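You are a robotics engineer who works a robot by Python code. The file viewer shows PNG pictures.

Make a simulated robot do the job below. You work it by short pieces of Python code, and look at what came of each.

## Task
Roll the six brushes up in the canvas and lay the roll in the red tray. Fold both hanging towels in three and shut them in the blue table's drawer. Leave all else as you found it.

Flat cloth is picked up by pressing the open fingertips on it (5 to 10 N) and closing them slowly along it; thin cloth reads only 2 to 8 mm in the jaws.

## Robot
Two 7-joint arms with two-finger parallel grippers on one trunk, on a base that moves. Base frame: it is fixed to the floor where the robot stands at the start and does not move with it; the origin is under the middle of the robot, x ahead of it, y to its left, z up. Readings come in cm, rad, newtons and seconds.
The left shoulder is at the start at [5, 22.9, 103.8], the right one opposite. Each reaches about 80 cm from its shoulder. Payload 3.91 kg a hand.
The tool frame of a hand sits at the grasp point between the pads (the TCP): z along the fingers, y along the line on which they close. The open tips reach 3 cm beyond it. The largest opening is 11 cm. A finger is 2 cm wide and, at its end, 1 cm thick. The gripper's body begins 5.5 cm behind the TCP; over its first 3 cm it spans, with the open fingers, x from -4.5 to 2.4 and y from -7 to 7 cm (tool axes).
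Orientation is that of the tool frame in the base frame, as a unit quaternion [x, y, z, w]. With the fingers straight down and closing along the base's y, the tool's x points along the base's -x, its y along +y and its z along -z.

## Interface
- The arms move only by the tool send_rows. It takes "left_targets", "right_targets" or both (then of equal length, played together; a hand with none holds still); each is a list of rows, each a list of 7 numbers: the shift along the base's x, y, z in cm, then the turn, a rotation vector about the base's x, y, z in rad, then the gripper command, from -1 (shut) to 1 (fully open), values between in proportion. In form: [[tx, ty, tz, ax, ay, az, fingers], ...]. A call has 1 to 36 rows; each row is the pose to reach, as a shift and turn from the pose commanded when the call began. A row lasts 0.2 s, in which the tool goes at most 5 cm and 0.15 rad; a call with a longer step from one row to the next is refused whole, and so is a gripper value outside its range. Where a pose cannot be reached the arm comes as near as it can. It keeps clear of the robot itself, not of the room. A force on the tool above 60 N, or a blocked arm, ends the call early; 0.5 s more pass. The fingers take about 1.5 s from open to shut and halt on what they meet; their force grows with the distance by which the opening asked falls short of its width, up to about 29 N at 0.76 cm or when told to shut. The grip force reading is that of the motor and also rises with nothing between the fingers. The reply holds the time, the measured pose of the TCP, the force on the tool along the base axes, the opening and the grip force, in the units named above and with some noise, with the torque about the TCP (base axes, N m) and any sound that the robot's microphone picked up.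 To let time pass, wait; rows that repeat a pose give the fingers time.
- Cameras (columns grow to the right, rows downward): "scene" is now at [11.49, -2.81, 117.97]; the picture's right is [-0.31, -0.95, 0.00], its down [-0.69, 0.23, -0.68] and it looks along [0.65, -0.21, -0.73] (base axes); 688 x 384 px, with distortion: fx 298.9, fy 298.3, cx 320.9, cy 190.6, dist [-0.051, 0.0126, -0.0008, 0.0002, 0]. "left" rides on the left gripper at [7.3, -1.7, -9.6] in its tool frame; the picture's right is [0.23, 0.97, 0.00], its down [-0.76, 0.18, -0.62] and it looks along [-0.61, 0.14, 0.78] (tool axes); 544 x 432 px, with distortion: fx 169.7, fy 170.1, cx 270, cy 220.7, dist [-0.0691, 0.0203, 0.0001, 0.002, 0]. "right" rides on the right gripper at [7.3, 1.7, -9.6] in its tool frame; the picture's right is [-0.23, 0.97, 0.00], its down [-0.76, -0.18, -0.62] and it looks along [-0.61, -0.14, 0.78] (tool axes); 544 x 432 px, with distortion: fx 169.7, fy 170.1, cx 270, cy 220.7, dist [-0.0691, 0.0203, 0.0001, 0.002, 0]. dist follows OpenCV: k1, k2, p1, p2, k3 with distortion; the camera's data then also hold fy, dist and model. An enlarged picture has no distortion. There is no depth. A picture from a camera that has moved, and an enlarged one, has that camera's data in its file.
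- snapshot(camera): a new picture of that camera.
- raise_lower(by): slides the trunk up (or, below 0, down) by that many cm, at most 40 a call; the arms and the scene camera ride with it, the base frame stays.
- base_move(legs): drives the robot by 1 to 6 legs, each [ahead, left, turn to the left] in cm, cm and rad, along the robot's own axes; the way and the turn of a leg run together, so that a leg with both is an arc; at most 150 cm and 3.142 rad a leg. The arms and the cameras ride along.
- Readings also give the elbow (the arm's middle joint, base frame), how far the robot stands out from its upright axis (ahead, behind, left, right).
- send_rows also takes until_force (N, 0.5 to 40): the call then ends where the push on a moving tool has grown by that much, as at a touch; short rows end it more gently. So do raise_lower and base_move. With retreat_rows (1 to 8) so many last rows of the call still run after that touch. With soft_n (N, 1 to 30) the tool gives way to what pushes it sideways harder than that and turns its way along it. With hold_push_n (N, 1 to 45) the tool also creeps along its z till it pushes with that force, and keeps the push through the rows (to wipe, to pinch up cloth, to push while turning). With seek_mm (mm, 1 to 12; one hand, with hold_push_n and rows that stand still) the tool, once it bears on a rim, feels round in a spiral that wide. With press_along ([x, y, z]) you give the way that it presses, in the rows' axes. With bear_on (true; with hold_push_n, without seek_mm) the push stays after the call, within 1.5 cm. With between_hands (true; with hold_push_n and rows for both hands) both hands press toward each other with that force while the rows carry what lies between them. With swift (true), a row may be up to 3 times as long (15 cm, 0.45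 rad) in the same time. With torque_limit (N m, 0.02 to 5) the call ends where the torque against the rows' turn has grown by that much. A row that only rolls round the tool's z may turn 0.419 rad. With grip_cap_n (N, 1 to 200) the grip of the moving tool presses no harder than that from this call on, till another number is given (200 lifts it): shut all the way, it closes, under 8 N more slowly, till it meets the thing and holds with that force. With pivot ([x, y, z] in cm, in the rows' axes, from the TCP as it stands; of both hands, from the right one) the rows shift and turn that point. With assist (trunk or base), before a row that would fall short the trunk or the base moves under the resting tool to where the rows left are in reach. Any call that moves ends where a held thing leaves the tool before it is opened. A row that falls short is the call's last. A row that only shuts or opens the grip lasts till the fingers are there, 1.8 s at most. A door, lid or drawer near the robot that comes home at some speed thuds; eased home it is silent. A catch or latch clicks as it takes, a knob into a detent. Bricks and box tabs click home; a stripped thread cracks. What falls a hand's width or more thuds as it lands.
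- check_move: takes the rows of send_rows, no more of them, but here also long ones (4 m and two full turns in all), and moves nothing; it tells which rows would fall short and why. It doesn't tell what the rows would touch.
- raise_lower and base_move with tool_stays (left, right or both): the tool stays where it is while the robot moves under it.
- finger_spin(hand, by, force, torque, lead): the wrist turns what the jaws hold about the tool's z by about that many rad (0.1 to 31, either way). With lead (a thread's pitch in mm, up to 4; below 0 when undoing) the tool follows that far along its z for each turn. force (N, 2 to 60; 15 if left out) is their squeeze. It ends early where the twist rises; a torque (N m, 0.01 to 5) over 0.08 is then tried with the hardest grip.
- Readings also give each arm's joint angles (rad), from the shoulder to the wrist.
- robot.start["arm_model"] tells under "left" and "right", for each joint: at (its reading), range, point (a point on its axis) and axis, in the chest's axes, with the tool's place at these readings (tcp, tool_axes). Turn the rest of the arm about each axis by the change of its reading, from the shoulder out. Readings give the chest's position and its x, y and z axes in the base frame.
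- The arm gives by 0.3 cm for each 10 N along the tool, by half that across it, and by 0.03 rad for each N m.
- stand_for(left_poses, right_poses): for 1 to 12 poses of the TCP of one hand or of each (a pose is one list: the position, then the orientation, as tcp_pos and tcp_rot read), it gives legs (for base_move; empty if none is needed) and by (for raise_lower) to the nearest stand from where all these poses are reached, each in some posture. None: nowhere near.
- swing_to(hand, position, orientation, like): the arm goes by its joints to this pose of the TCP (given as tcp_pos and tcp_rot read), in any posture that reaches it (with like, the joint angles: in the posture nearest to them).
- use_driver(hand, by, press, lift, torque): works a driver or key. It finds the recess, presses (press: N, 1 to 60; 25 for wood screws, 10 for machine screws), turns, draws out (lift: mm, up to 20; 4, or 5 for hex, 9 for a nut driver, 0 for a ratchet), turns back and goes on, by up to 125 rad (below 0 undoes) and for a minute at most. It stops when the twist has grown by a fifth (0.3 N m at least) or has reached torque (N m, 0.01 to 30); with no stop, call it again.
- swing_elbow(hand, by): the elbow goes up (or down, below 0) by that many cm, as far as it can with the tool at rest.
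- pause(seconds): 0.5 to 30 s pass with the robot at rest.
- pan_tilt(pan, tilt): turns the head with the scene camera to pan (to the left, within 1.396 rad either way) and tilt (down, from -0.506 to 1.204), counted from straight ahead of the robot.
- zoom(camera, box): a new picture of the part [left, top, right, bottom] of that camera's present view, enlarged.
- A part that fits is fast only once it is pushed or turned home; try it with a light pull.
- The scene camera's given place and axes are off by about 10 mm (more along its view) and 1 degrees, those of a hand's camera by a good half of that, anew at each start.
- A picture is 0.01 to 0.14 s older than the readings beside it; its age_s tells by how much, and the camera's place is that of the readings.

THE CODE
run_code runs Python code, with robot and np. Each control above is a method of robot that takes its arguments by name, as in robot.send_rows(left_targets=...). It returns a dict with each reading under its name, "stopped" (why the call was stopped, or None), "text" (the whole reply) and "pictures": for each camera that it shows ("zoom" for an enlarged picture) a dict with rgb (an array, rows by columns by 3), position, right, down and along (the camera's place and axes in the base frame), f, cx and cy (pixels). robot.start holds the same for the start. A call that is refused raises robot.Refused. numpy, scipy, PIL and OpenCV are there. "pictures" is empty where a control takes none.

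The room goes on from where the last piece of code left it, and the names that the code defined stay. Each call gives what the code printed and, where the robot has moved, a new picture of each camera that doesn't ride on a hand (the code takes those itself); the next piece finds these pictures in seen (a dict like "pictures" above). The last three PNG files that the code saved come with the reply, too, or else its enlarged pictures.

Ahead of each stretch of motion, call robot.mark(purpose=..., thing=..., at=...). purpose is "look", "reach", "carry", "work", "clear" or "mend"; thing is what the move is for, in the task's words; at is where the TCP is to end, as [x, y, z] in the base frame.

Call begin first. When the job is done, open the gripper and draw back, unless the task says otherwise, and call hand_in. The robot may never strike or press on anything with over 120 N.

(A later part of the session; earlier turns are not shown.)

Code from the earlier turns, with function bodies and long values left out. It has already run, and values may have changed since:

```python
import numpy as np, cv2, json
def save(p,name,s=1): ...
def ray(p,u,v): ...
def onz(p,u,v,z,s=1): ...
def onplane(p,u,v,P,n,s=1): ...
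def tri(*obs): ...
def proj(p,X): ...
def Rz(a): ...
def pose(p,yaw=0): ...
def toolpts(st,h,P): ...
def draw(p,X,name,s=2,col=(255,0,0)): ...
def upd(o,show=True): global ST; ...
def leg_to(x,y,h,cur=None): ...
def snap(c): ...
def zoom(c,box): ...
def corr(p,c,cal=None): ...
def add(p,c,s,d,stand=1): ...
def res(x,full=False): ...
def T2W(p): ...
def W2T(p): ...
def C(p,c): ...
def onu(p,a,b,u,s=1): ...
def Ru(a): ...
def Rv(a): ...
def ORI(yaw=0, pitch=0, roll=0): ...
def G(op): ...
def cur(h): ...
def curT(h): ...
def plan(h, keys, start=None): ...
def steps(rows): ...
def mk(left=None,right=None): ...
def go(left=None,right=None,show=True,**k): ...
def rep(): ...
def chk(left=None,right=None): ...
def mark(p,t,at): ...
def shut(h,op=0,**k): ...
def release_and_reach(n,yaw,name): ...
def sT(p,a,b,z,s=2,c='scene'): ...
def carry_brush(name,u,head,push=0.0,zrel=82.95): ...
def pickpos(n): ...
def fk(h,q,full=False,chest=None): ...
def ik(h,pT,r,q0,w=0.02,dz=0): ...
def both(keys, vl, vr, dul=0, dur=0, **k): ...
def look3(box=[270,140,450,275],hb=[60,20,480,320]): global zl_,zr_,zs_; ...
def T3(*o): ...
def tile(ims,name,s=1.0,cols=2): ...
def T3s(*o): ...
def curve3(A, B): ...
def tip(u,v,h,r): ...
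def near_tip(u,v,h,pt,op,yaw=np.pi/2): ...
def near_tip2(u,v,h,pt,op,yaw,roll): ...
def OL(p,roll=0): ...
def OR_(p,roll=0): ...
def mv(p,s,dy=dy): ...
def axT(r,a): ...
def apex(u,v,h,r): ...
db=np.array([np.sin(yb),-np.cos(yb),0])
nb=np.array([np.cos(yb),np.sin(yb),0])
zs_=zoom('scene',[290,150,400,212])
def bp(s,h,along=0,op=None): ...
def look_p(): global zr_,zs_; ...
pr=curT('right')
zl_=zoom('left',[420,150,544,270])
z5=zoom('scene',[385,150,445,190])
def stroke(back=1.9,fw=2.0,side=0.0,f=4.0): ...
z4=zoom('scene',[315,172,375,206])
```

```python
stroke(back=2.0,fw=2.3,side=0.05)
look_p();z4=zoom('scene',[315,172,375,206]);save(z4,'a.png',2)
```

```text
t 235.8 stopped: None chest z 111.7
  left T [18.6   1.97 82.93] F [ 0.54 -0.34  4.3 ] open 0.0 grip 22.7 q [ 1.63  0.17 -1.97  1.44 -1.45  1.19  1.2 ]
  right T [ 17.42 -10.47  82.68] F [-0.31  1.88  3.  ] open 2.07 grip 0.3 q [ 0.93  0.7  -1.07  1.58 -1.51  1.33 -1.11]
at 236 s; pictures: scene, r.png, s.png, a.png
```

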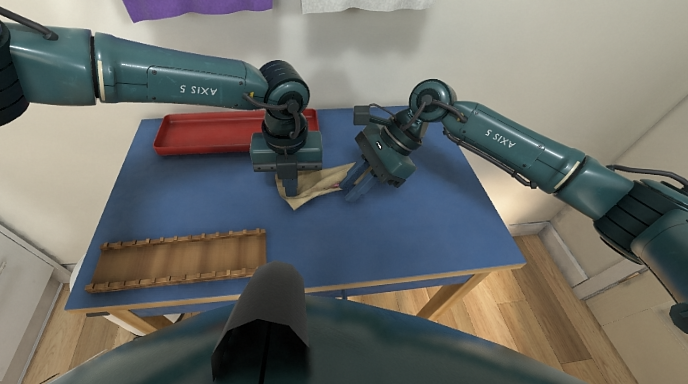

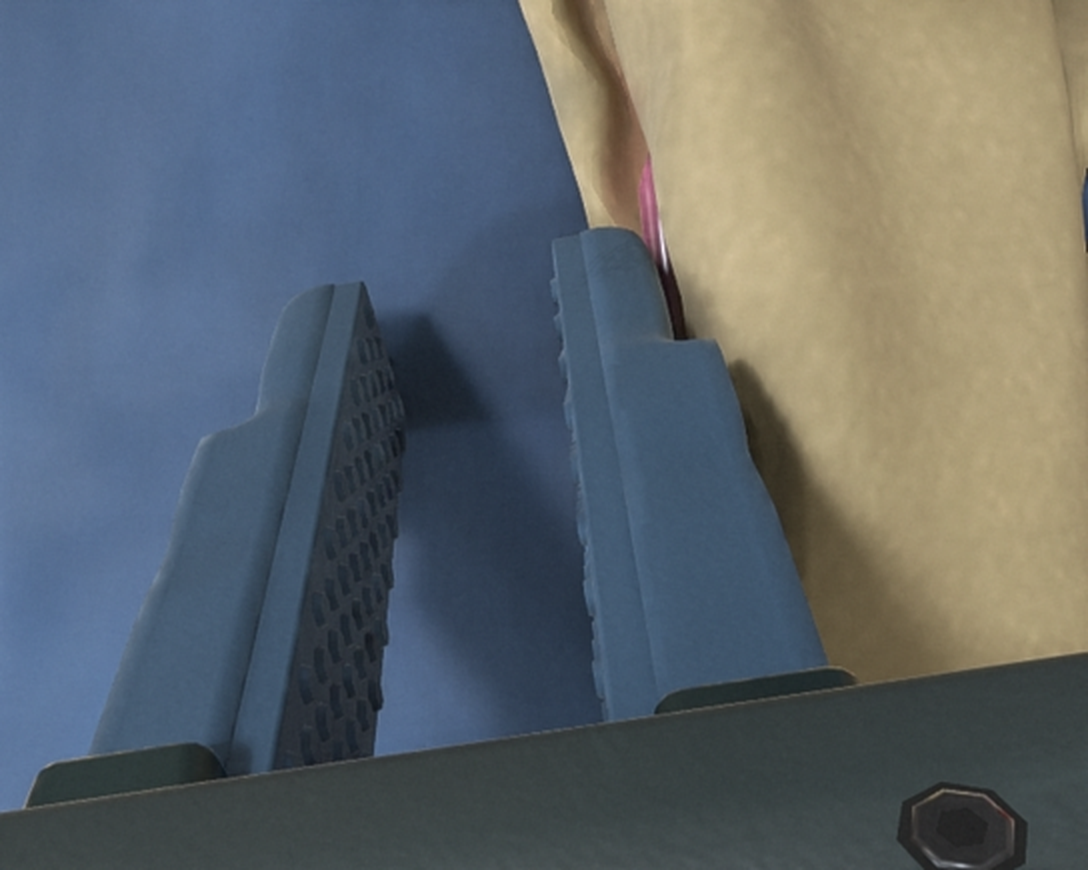

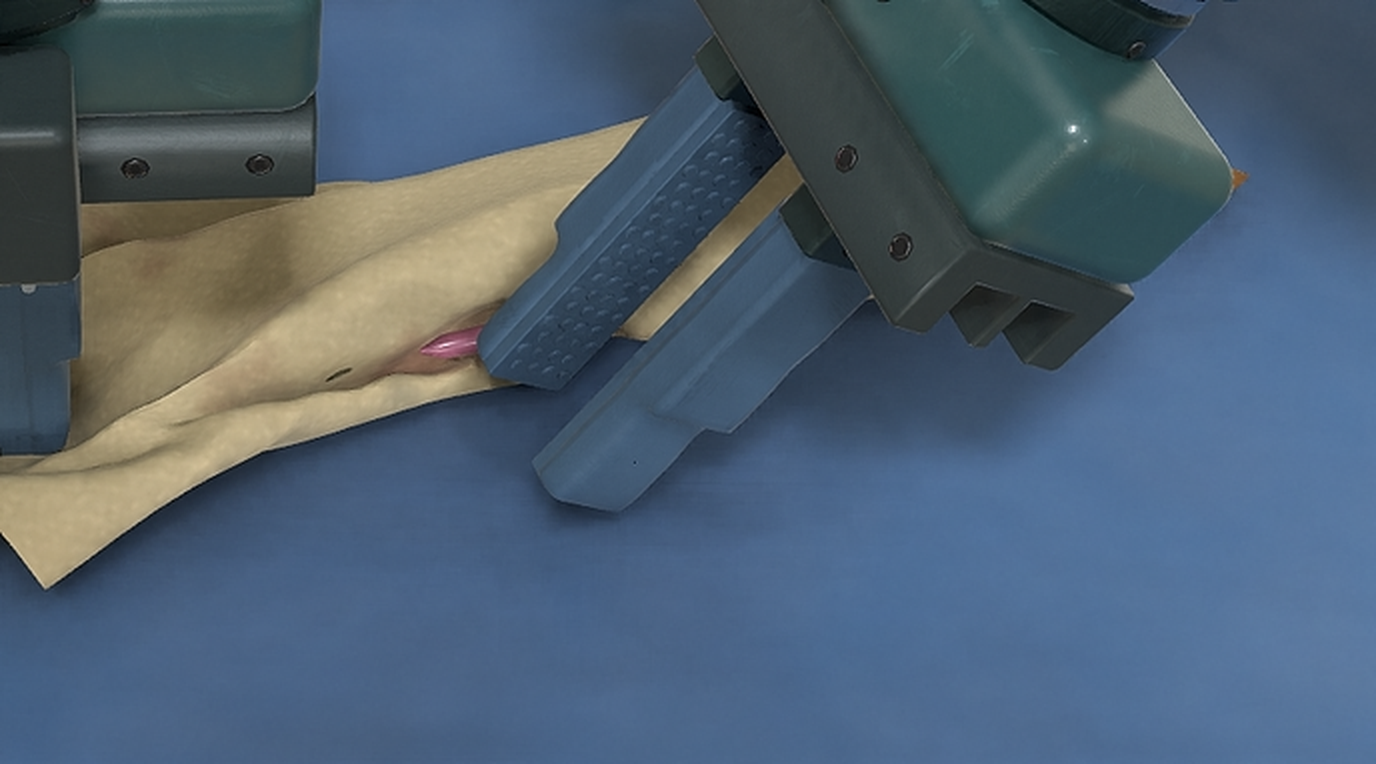

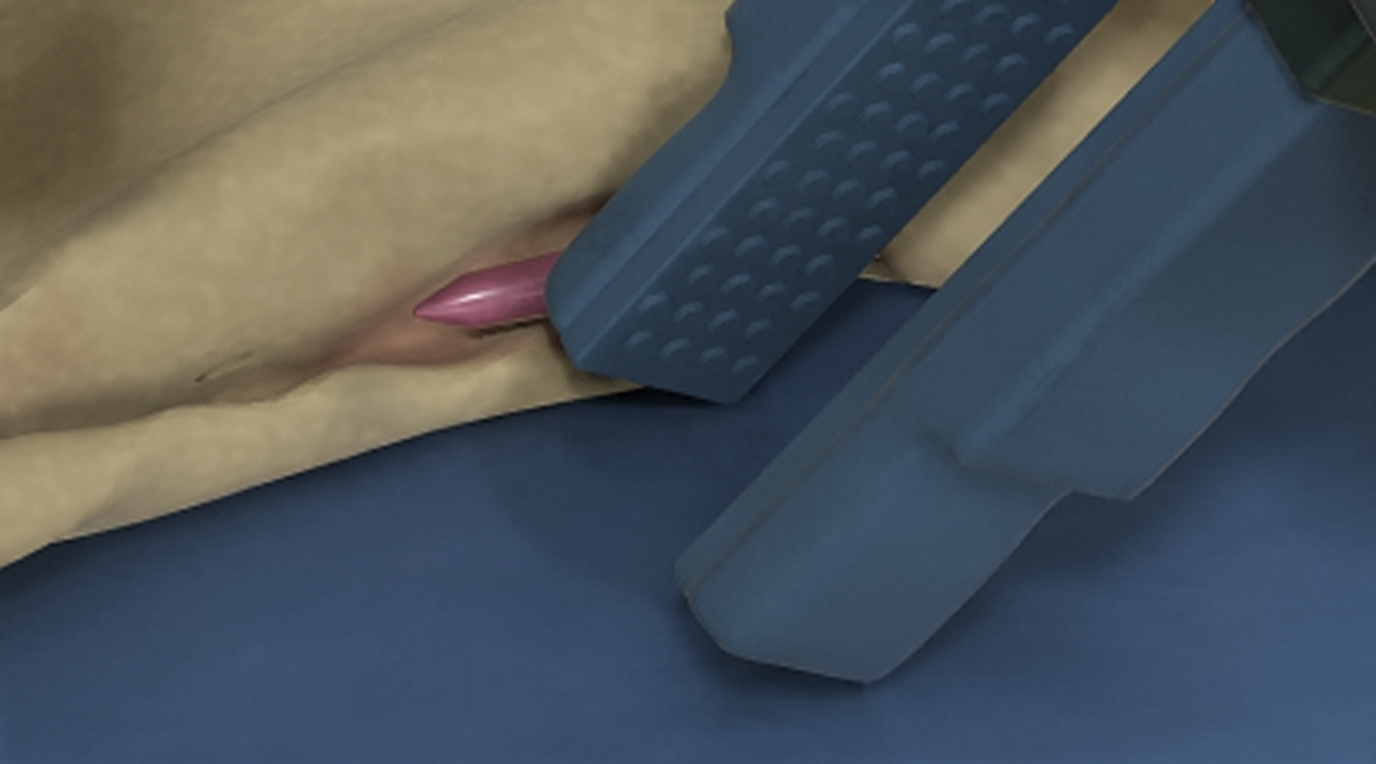

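```python
ph=sT(zs_,1249,176,80.6);pt_=sT(zs_,420,352,80.3);print(ph,pt_,np.linalg.norm(ph-pt_),np.arctan2(ph[0]-pt_[0],pt_[1]-ph[1]))
yb2=np.arctan2(ph[0]-pt_[0],pt_[1]-ph[1]);d2=np.array([np.sin(yb2),-np.cos(yb2),0])
r2=Rz(yb2)*ORI(-np.pi/2,0,0.0)
c=ph-0.3*d2
pr=curT('right');pA=tip(c[0],c[1],3.6,r2)
mark('mend','pink brush',tip(c[0],c[1],0.2,r2))
go(None,[(3,pr+[-0.5,0,3.6],None,None),(9,pA,r2,2.8)])
zr_=zoom('right',[170,110,370,270]);save(zr_,'r.png',2)
zs_=zoom('scene',[290,130,450,220]);save(zs_,'s.png',2)
```

```text
[ 22.08 -24.33  80.6 ] [19.18 -6.27 80.3 ] 18.296237267156847 0.15886893205665673
t 238.7 stopped: None chest z 111.7
  left T [18.6   1.99 82.93] F [0.5  0.05 4.4 ] open 0.0 grip 23.1 q [ 1.63  0.17 -1.97  1.44 -1.45  1.19  1.19]
  right T [ 22.06 -24.17  86.31] F [0.29 0.13 0.1 ] open 2.67 grip 0.0 q [ 1.19  0.78 -1.22  1.54 -1.84  1.64 -1.04]
at 239 s; pictures: scene, r.png, s.png
```

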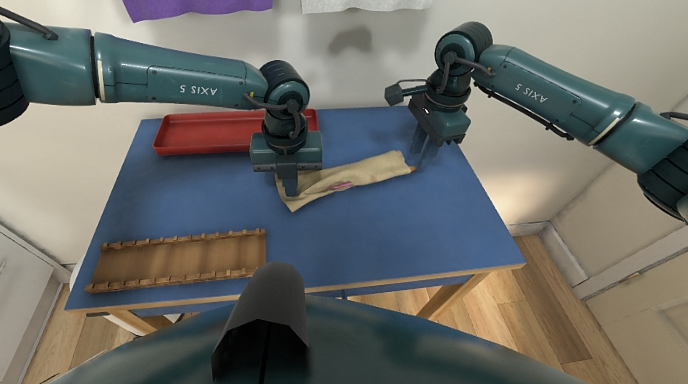

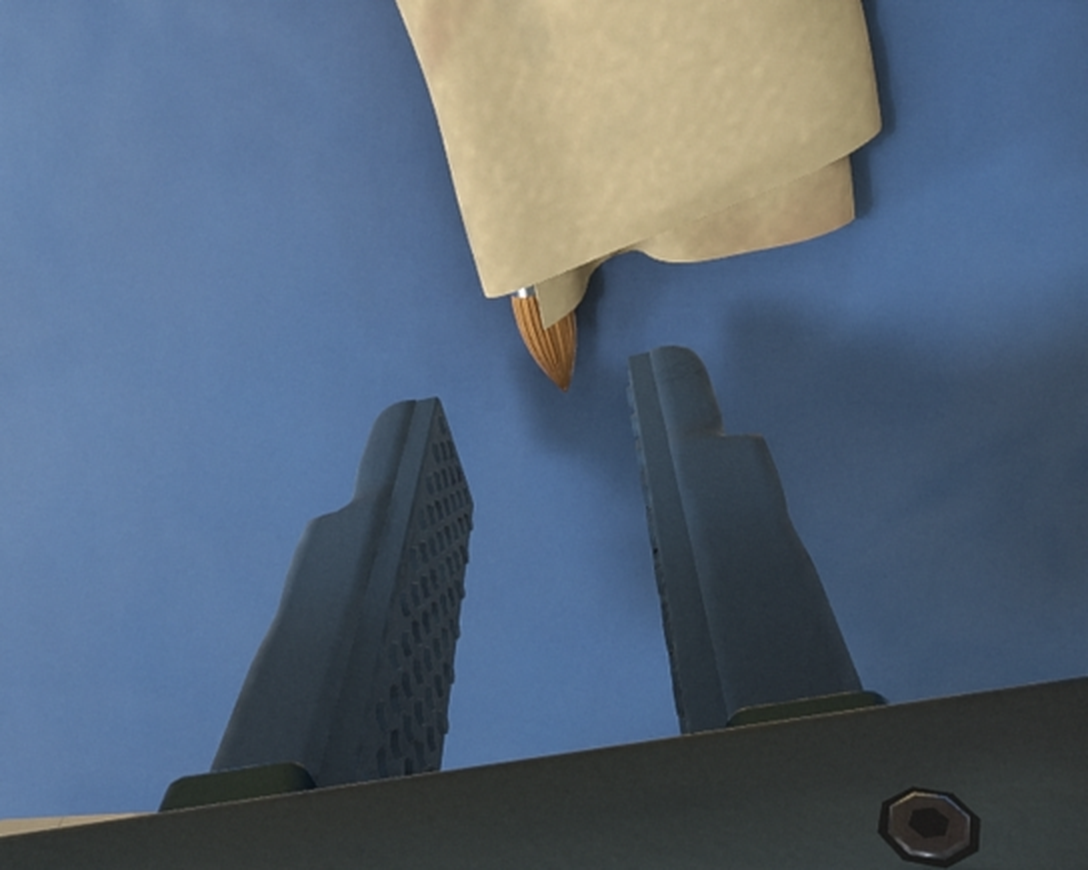

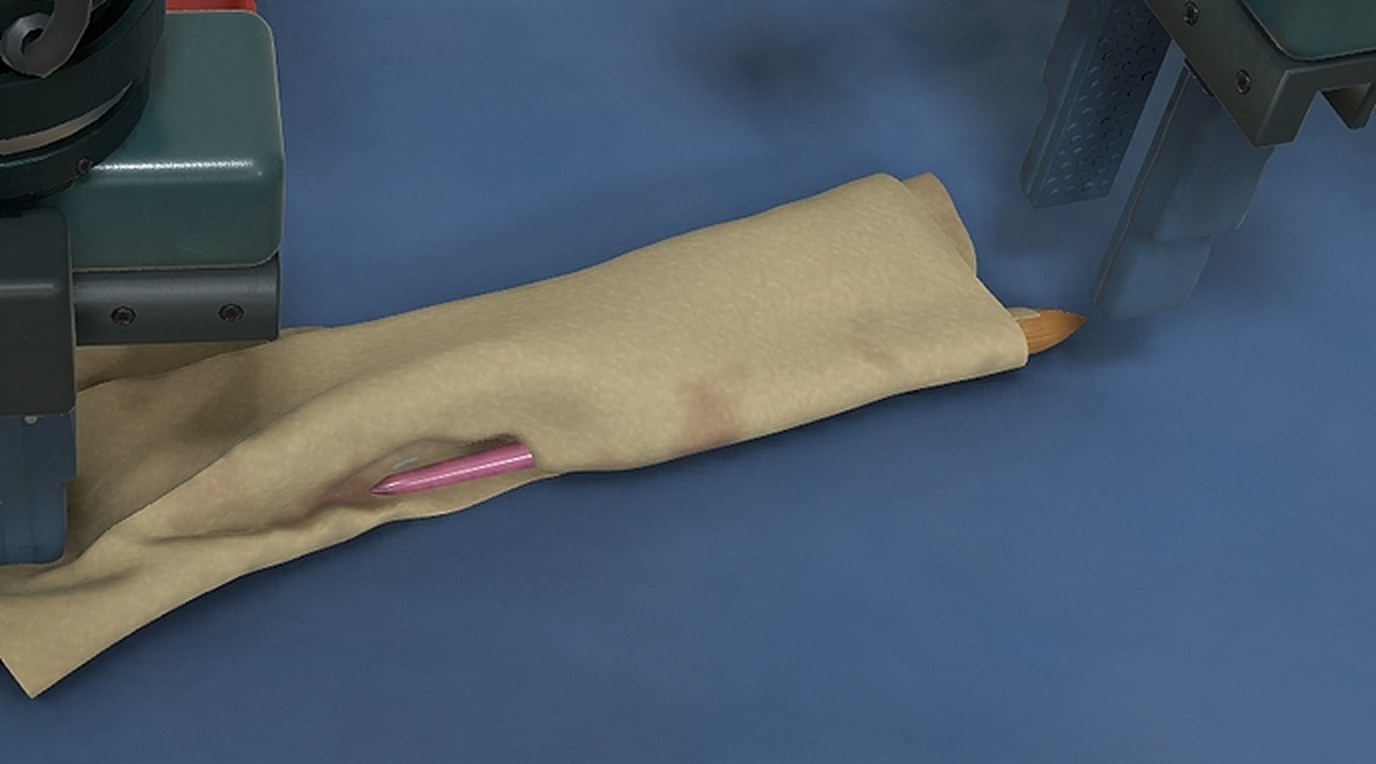

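```python
ph,e=T3((zs_,'scene',1087,320),(zr_,'right',567,391));print(ph,e)
pf,e=T3((zs_,'scene',1018,333),(zr_,'right',541,292));print(pf,e)
pa_,e=T3((zs_,'scene',1040,315),(zr_,'right',546,329));print('A corner',pa_,e)
pt_=sT(zs_,370,491,80.3);print(pt_,np.linalg.norm(ph-pt_),np.arctan2(ph[0]-pt_[0],pt_[1]-ph[1]))
for a,b in [(485,296),(880,130),(855,218),(640,250)]: print(sT(zr_,a,b,80.8,c='right').round(2))
```

```text
[ 22.36 -24.59  80.39] 0.1
[ 22.03 -22.74  80.44] 0.12
A corner [ 22.08 -23.16  80.99] 0.12
[18.7 -6.2 80.3] 18.751552755696355 0.19668159839428778
[ 21.1  -22.74  80.8 ]
[ 27.17 -20.72  80.8 ]
[ 26.99 -21.94  80.8 ]
[ 23.64 -22.18  80.8 ]
at 239 s; pictures: none, as the robot has not moved
```

```python
yb2=0.19;d2=np.array([np.sin(yb2),-np.cos(yb2),0]);n2=np.array([np.cos(yb2),np.sin(yb2),0])
r2=Rz(yb2)*ORI(-np.pi/2,0,0.0)
c=pf+1.45*d2
pg=tip(c[0],c[1],0.0,r2)
go(None,[(3,pg+[0,0,1.5],r2,2.6),(3,pg,None,2.2)],show=False)
shut('right',0,grip_cap_n=6);rep()
zr_=zoom('right',[200,150,340,262]);save(zr_,'r.png',2)
```

```text
t 241.6 stopped: None chest z 111.7
  left T [18.6   1.99 82.93] F [ 0.32 -0.17  4.3 ] open 0.0 grip 22.6 q [ 1.63  0.17 -1.97  1.44 -1.45  1.19  1.19]
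  right T [ 22.25 -24.13  82.91] F [ 0.38  0.24 -0.1 ] open 0.9 grip 10.0 q [ 1.14  0.76 -1.24  1.5  -1.88  1.57 -1.1 ]
at 242 s; pictures: scene, r.png
```

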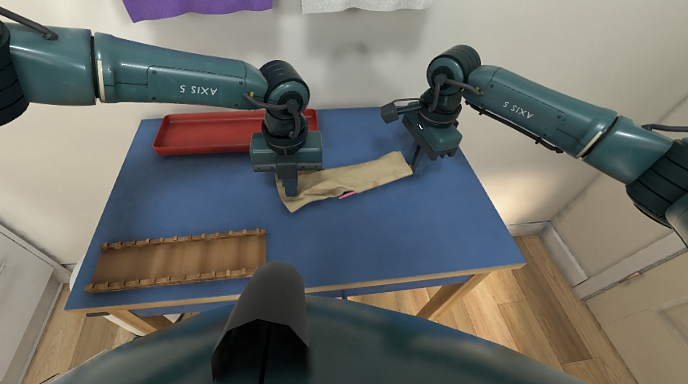

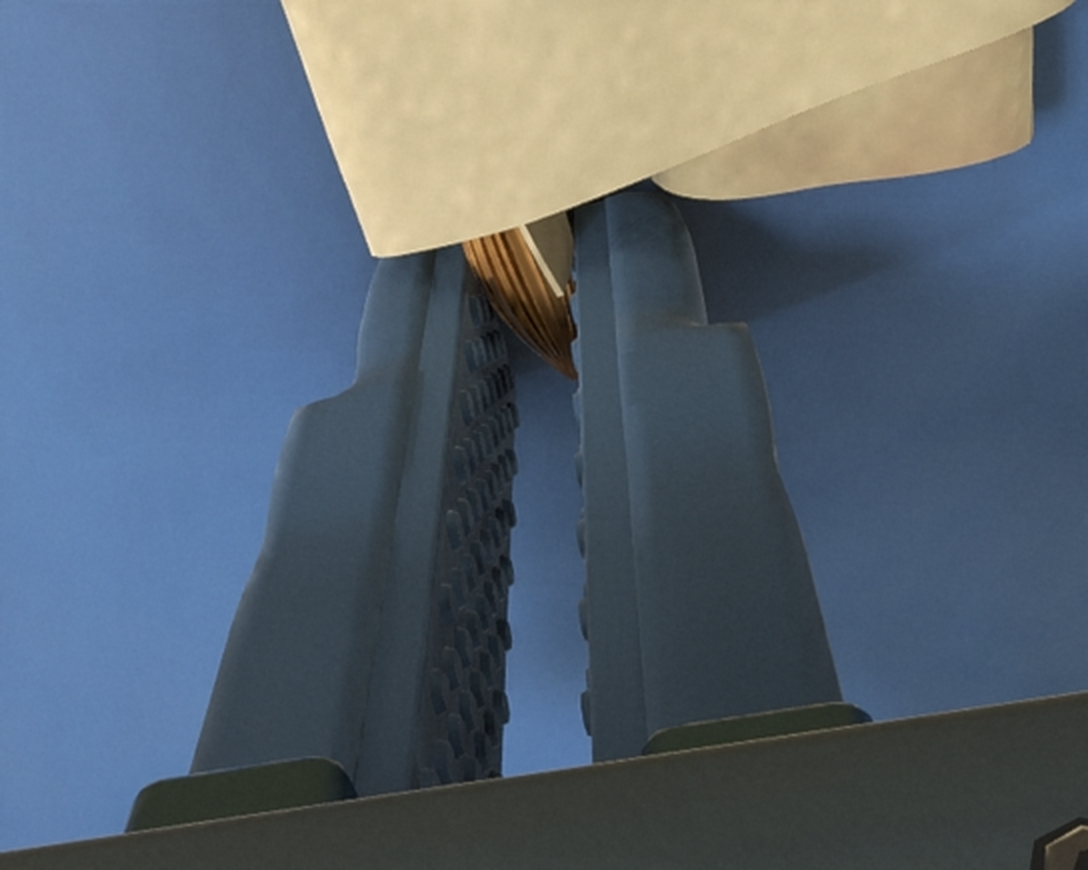

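```python
zs_=zoom('scene',[290,130,450,220]);save(zs_,'a.png',2)
pr=curT('right')
d3=np.array([np.sin(0.25),-np.cos(0.25),0])
go(None,[(10,pr+5.2*d3,None,None)])
zr_=zoom('right',[150,40,370,216]);save(zr_,'r.png',2)
zs_=zoom('scene',[290,130,450,220]);save(zs_,'s.png',2)
```

```text
t 244.3 stopped: None chest z 111.7
  left T [18.6   1.99 82.93] F [ 0.32 -0.17  4.3 ] open 0.0 grip 22.8 q [ 1.63  0.17 -1.97  1.44 -1.45  1.19  1.19]
  right T [ 23.58 -29.16  82.85] F [ 0.39  0.14 -0.1 ] open 0.85 grip 7.2 q [ 1.15  0.81 -1.23  1.4  -1.85  1.55 -1.25]
at 244 s; pictures: scene, a.png, r.png, s.png
```

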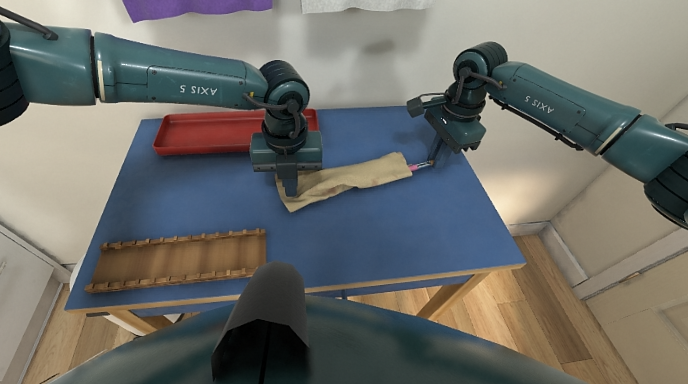

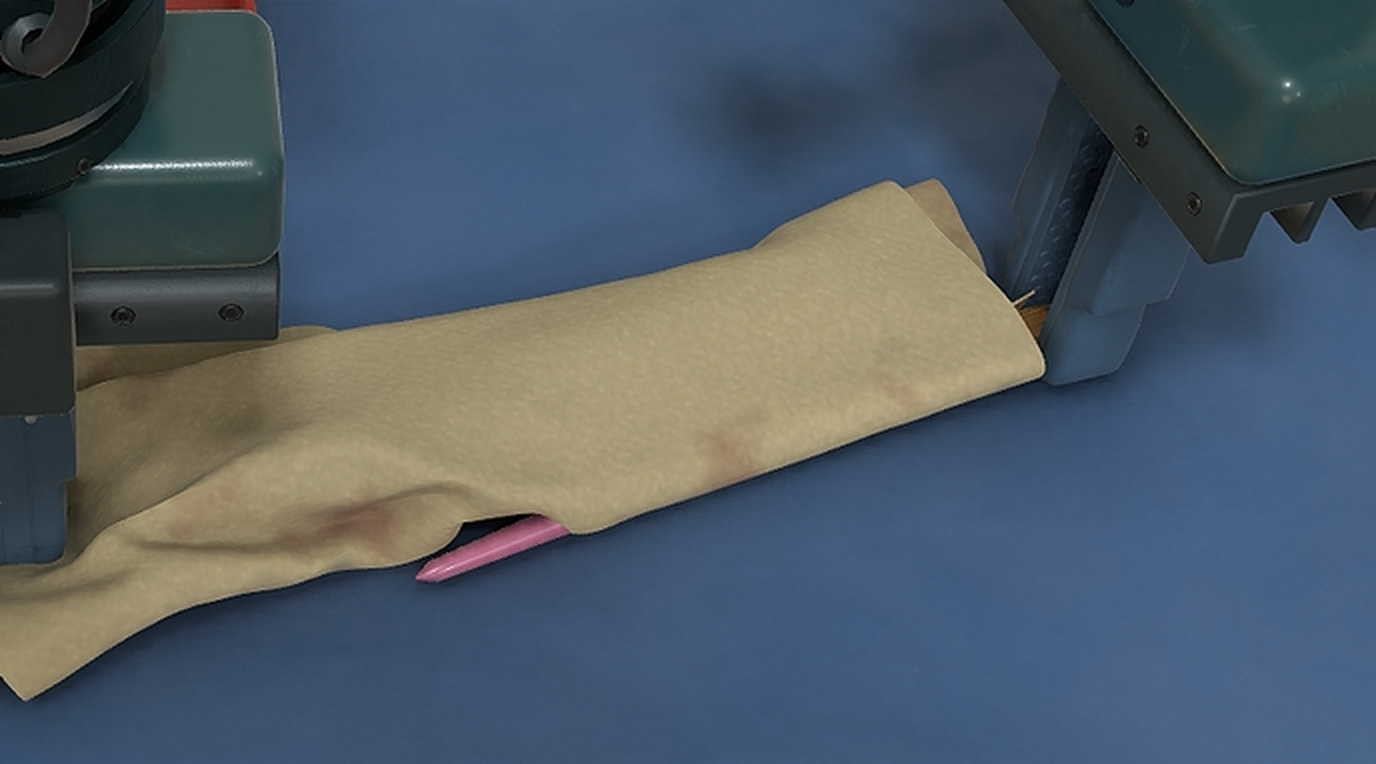

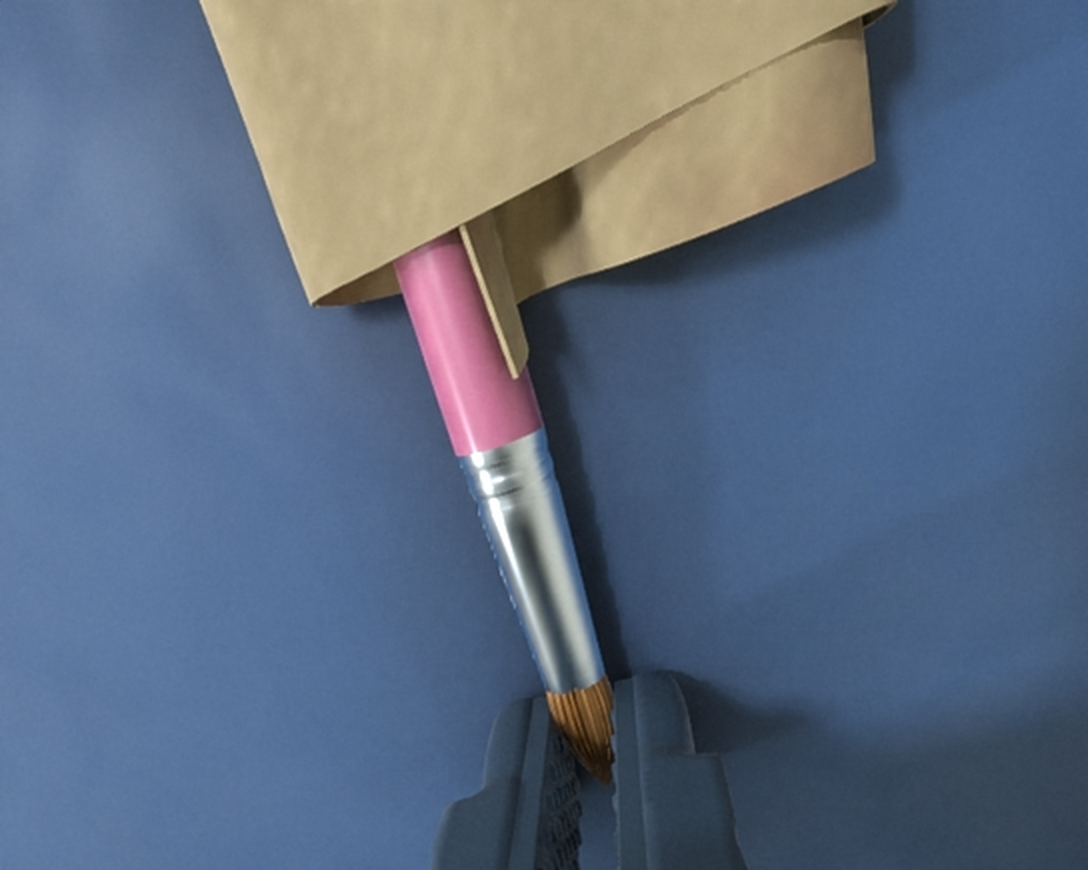

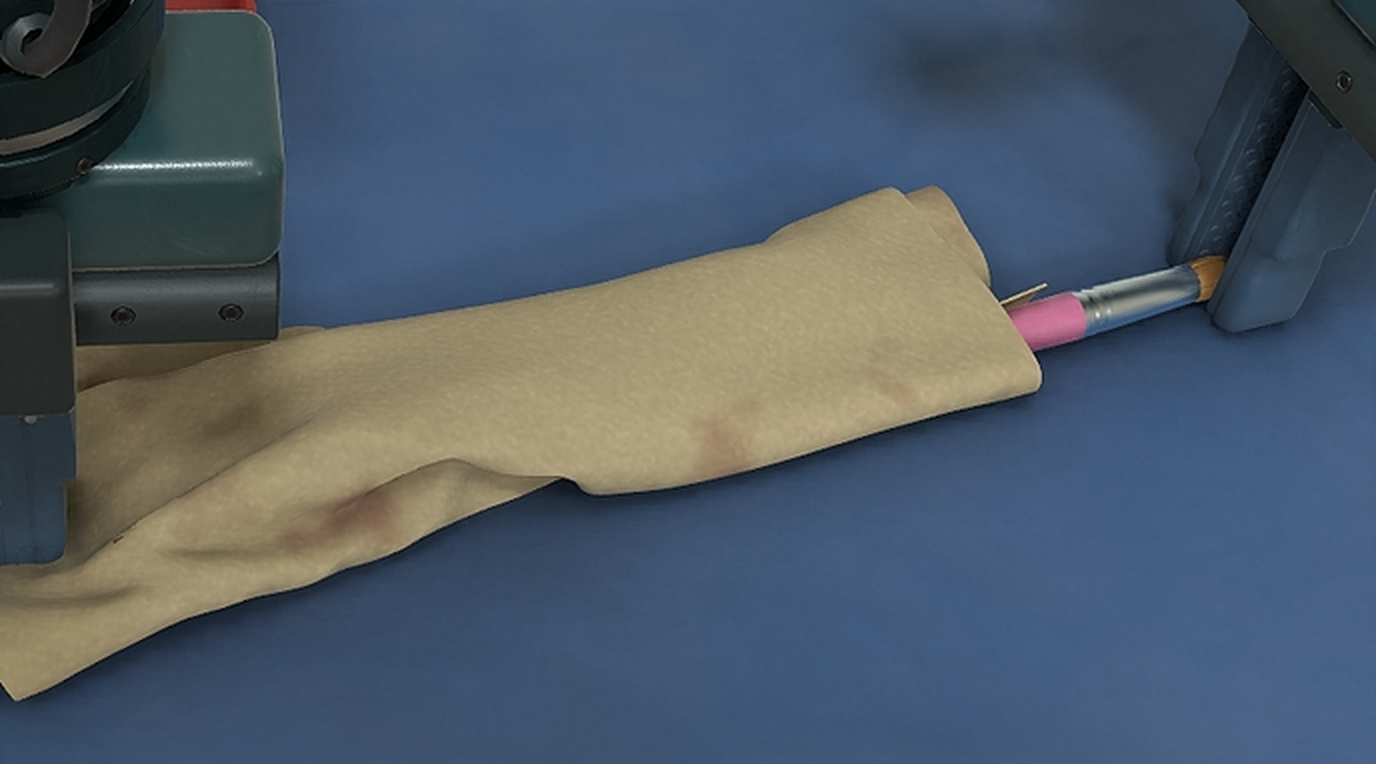

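```python
pj,e=T3((zs_,'scene',1083,314),(zr_,'right',500,443));print('junction',pj,e)
pf,e=T3((zs_,'scene',1195,282),(zr_,'right',578,688));print('ferrule end',pf,e)
print(sT(zr_,500,443,80.4,c='right'),sT(zr_,578,688,80.4,c='right'),sT(zr_,430,250,80.4,c='right'))
print('A corner',T3((zs_,'scene',1046,285),(zr_,'right',514,378)))
print('inner far fold',T3((zs_,'scene',937,187),(zr_,'right',875,160)))
print(curve3((zr_,'right',2,[(600,270),(700,238),(790,196)]),(zs_,'scene',2,[(988,285),(985,260),(965,220),(945,192)])).round(2))
```

```text
junction [ 22.4  -24.38  80.54] 0.03
ferrule end [ 23.26 -27.62  80.51] 0.09
[ 22.37 -24.44  80.4 ] [ 23.24 -27.77  80.4 ] [ 21.78 -22.52  80.4 ]
A corner (array([ 22.76, -23.51,  81.24]), 0.17)
inner far fold (array([ 26.53, -21.84,  81.01]), 0.11)
[[ 23.76 -22.59  80.26   0.17]
 [ 24.79 -22.49  80.48   0.  ]
 [ 25.66 -22.18  80.88   0.  ]]
at 244 s; pictures: none, as the robot has not moved
```

```python
yb3=0.26;d3=np.array([np.sin(yb3),-np.cos(yb3),0]);n3=np.array([np.cos(yb3),np.sin(yb3),0])
r3=Rz(yb3)*ORI(-np.pi/2,0,0)
c=pj+0.9*d3;pg=tip(c[0],c[1],0.0,r3)
go(None,[(3,None,None,2.2),(4,pg,r3,2.2)],show=False)
shut('right',0,grip_cap_n=10);rep()
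pr=curT('right')
K=[(6,pr+5*d3+[0,0,0.1],None,None),(10,pr+15.5*d3+[0,0,0.25],None,None)]
chk(None,K)
zr_=zoom('right',[150,40,370,216]);save(zr_,'r.png',2)
zs_=zoom('scene',[290,130,450,220]);save(zs_,'s.png',2)
```

```text
t 247.5 stopped: None chest z 111.7
  left T [18.6   1.99 82.93] F [ 0.22 -0.18  4.2 ] open 0.0 grip 23.3 q [ 1.63  0.17 -1.97  1.44 -1.45  1.19  1.19]
  right T [ 22.67 -25.29  82.93] F [ 0.39  0.14 -0.3 ] open 1.12 grip 11.3 q [ 1.15  0.78 -1.24  1.48 -1.87  1.56 -1.2 ]
right_targets 16 (np.float64(1.4), np.float64(0.0))
every row is in reach
at 248 s; pictures: scene, r.png, s.png
```

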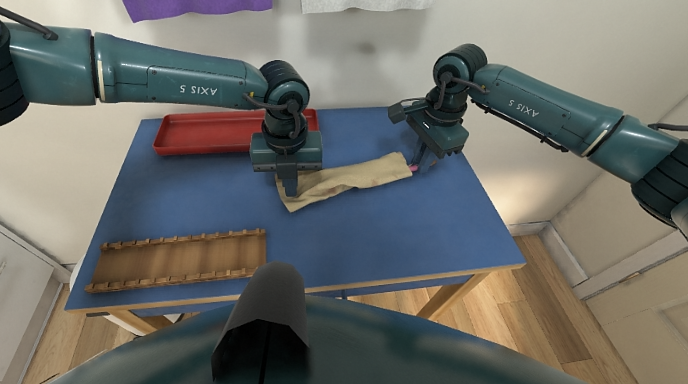

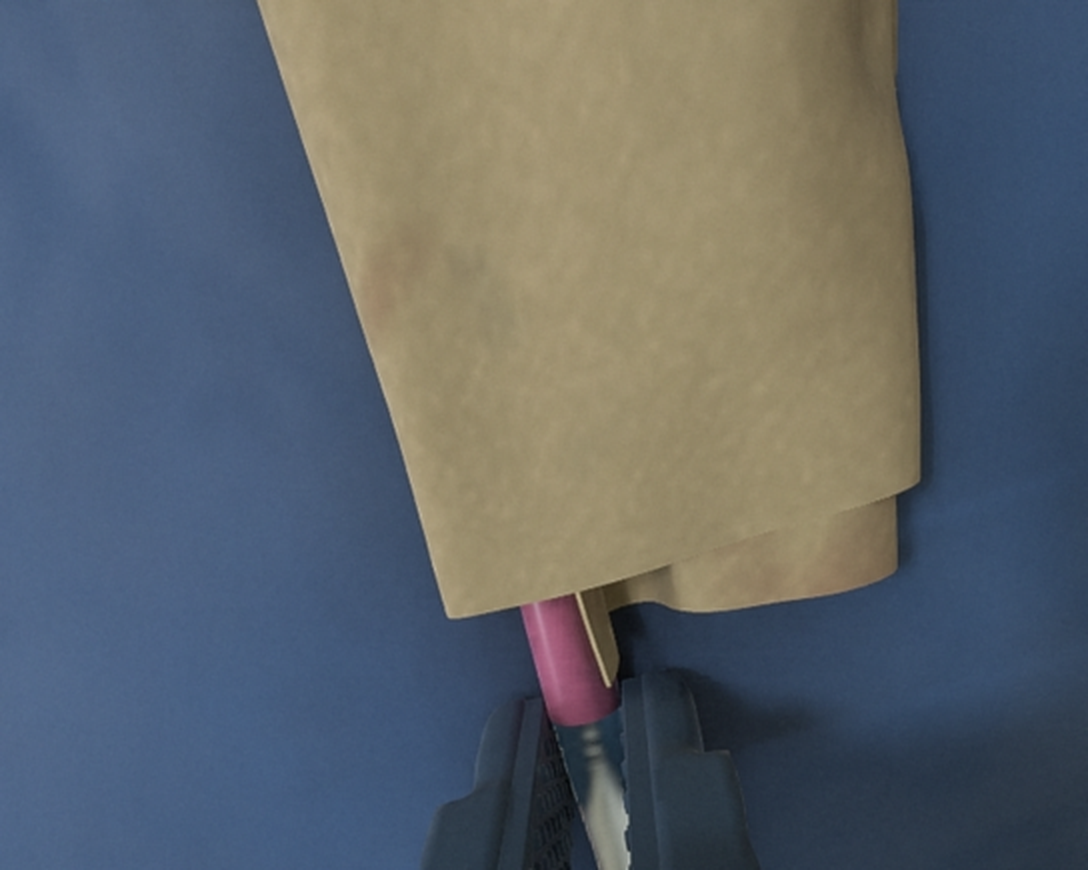

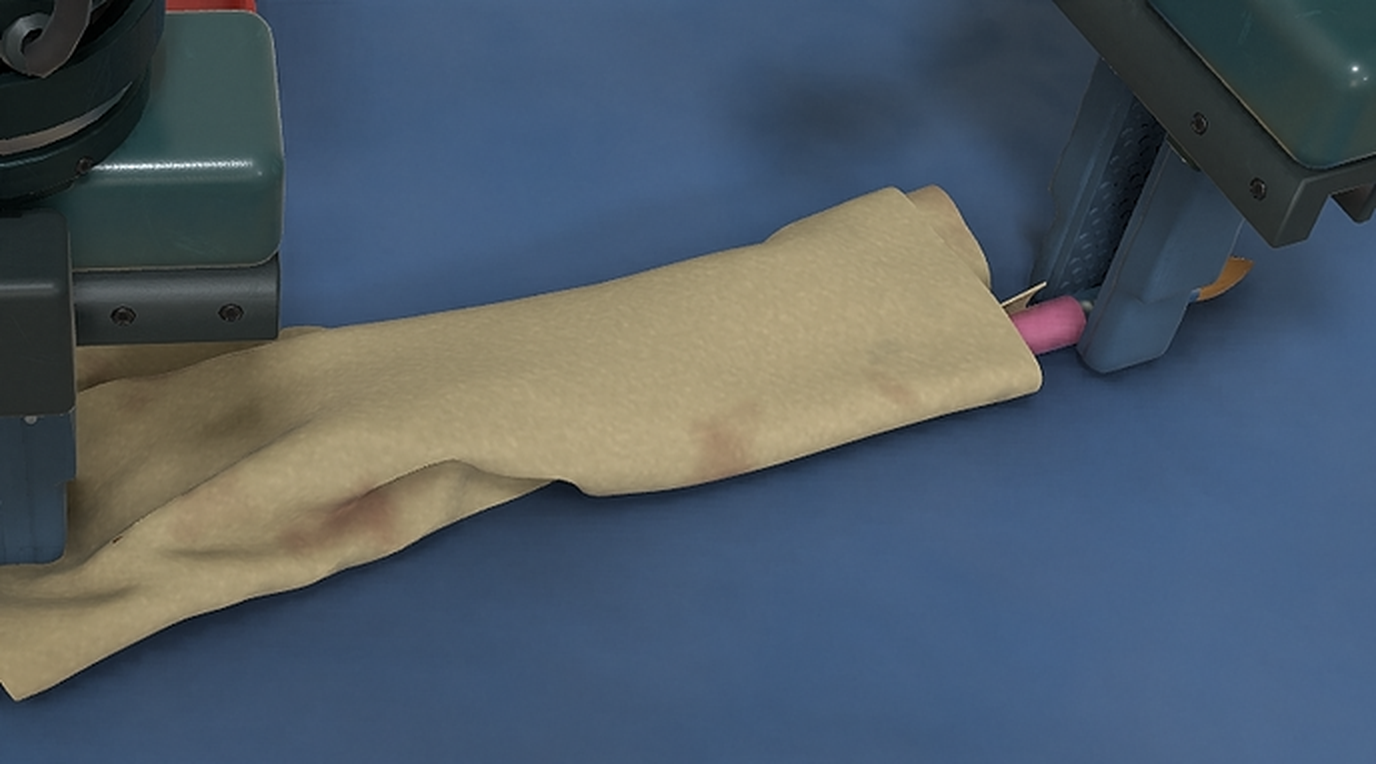

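```python
go(None,[(4,pr+3.5*d3+[0,0,0.1],None,None),(9,pr+13.3*d3+[0,0,0.25],None,None)])
r=snap('right');save(r,'a.png',2)
zr_=zoom('right',[170,0,350,100]);save(zr_,'r.png',2)
zs_=zoom('scene',[340,120,500,210]);save(zs_,'s.png',2)
```

```text
t 250.6 stopped: None chest z 111.7
  left T [18.6   1.99 82.93] F [ 0.33 -0.27  4.3 ] open 0.0 grip 22.6 q [ 1.63  0.17 -1.97  1.44 -1.45  1.19  1.19]
  right T [ 26.08 -38.15  83.2 ] F [0.16 0.42 0.  ] open 1.12 grip 10.8 q [ 1.19  0.84 -1.22  1.12 -1.82  1.52 -1.61]
at 251 s; pictures: scene, a.png, r.png, s.png
```

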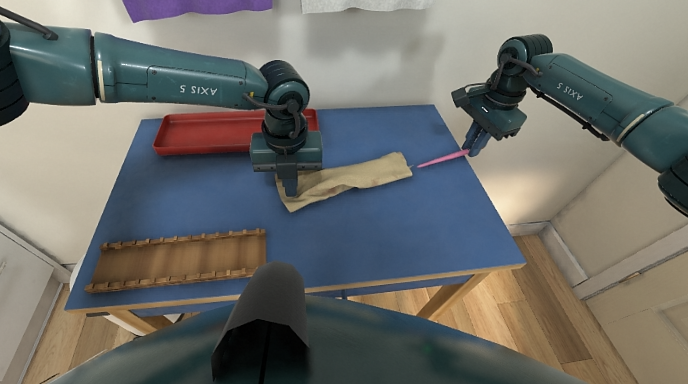

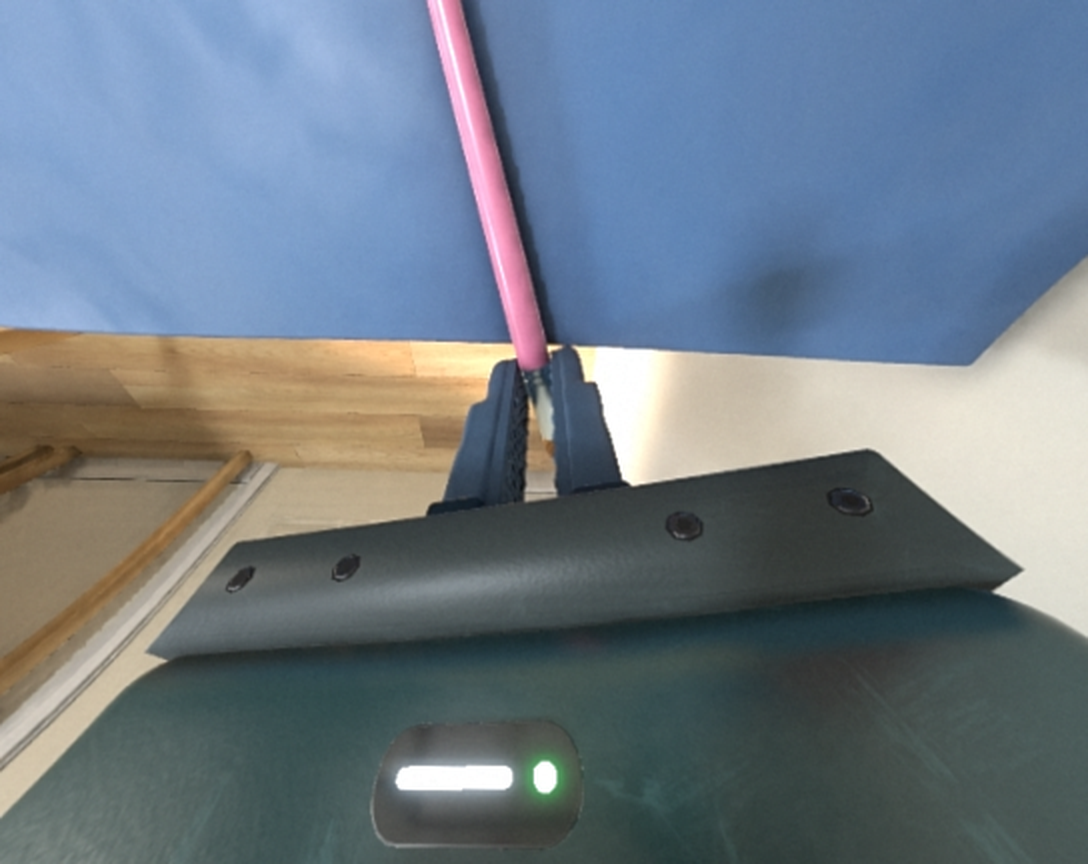

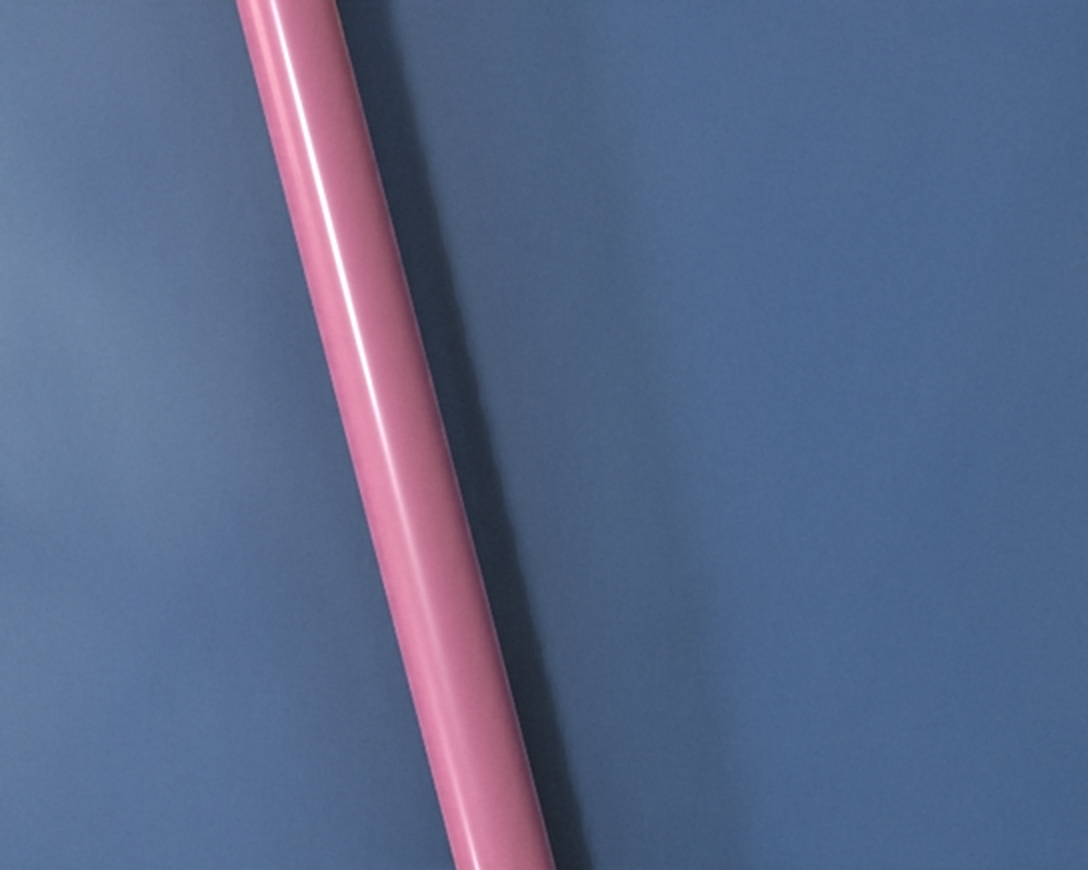

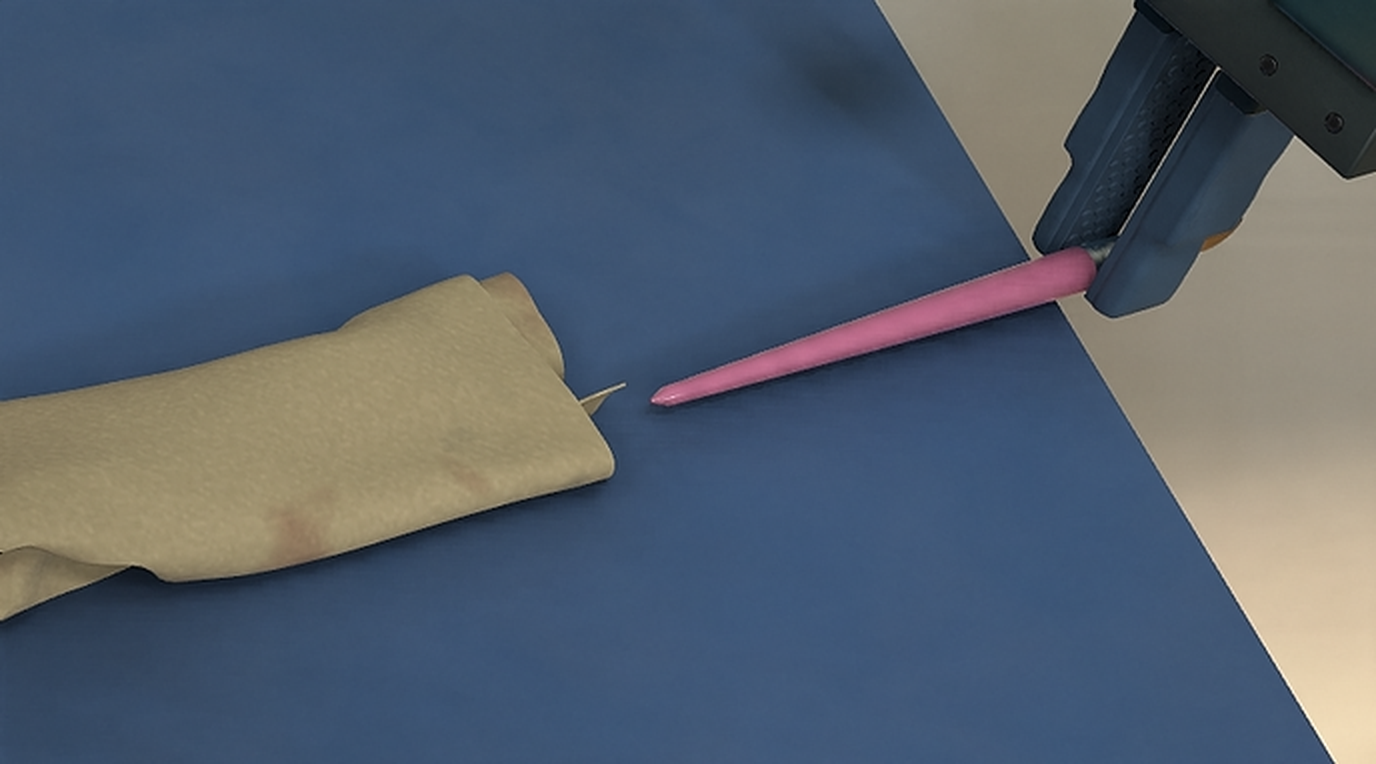

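```python
def fanray(pb,cb,sb,P1,P2,pa,ca,sa,A):
    # ray A of picture pa cut with the plane through camera pb and the image line P1-P2
    c=C(pb,cb);o=np.array(c['position']) if 'position' in c else None
    a1=sT(pb,*P1,80,sb,cb);a2=sT(pb,*P2,80,sb,cb);o=W2T(o)
    n=np.cross(a1-o,a2-o)
    b1=sT(pa,*A,80,sa,ca);b2=sT(pa,*A,81,sa,ca)
    t=((o-b1)@n)/((b2-b1)@n);return b1+t*(b2-b1)
tl=fanray(zr_,'right',2,(287,0),(504,868),zs_,'scene',2,(651,402));print('tail',tl,'grip',curT('right'))
g=curT('right');print('yaw',np.arctan2(g[0]-tl[0],tl[1]-g[1]),np.linalg.norm((g-tl)[:2]))
print('near fold end',sT(zs_,614,465,80.4),'A corner',sT(zs_,626,384,81.24))
zl_=zoom('left',[225,100,425,260]);save(zl_,'l.png',2)
```

```text
tail [ 22.36 -24.23  80.56] grip [ 26.08 -38.15  83.2 ]
yaw 0.2617445968391207 14.404969267765669
near fold end [ 20.55 -22.76  80.4 ] A corner [ 22.39 -23.42  81.24]
at 251 s; pictures: l.png
```

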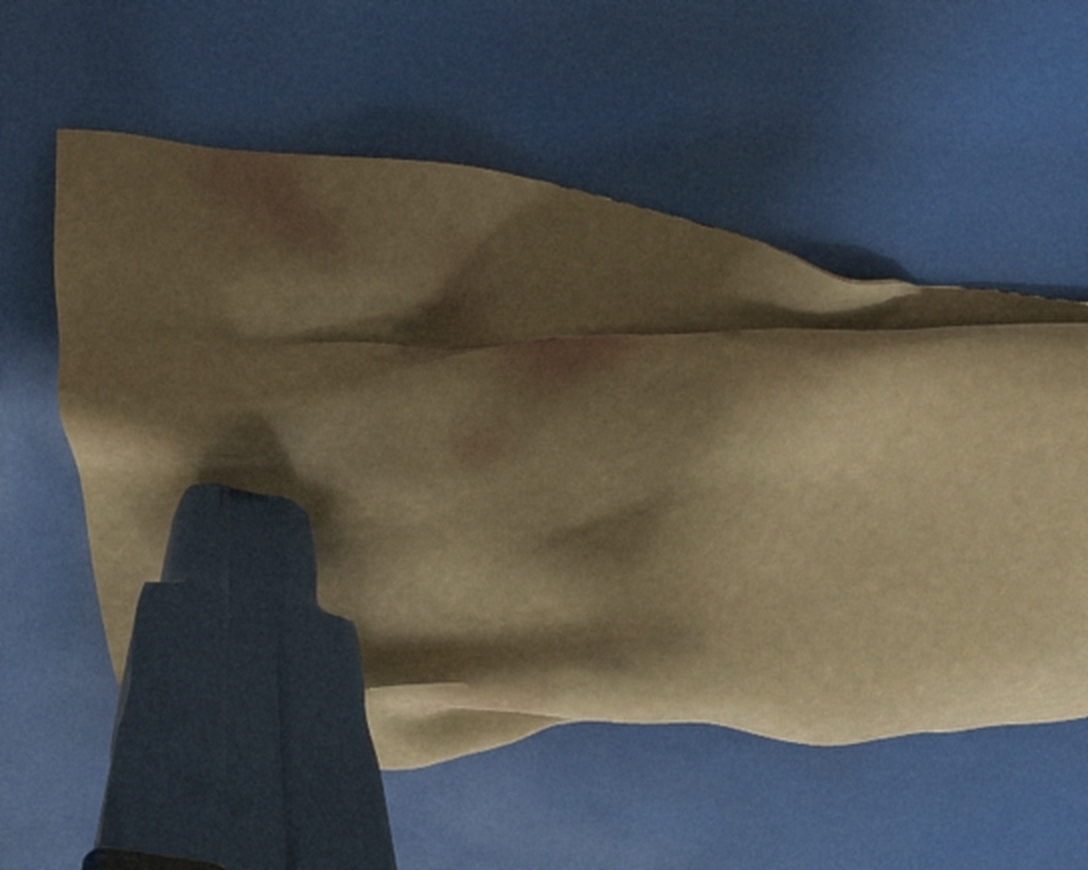

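```python
print([sT(zl_,a,b,79.8,c='left').round(1) for a,b in [(57,129),(250,150),(450,162),(60,400),(300,340)]])
pr=curT('right')
mark('mend','canvas flap',pr-12.3*d3)
go(None,[(2,pr-0.3*n3-0.7*d3,None,None),(3,pr-0.35*n3-2.8*d3,None,None),(9,pr-0.3*n3-12.3*d3,None,None)])
zs_=zoom('scene',[290,130,450,220]);save(zs_,'s.png',2)
zr_=zoom('right',[150,20,370,216]);save(zr_,'r.png',2)
```

```text
[array([23.8,  4.8, 79.8]), array([24. ,  2.5, 79.8]), array([24.2,  0.1, 79.8]), array([20.4,  4.6, 79.8]), array([21.8,  1.4, 79.8])]
t 253.9 stopped: None chest z 111.7
  left T [18.6   1.99 82.93] F [0.5  0.05 4.2 ] open 0.0 grip 23.5 q [ 1.63  0.17 -1.97  1.44 -1.45  1.19  1.19]
  right T [ 22.56 -26.3   83.21] F [ 0.36  0.34 -0.1 ] open 1.12 grip 11.1 q [ 1.15  0.8  -1.24  1.48 -1.86  1.56 -1.22]
at 254 s; pictures: scene, s.png, r.png
```

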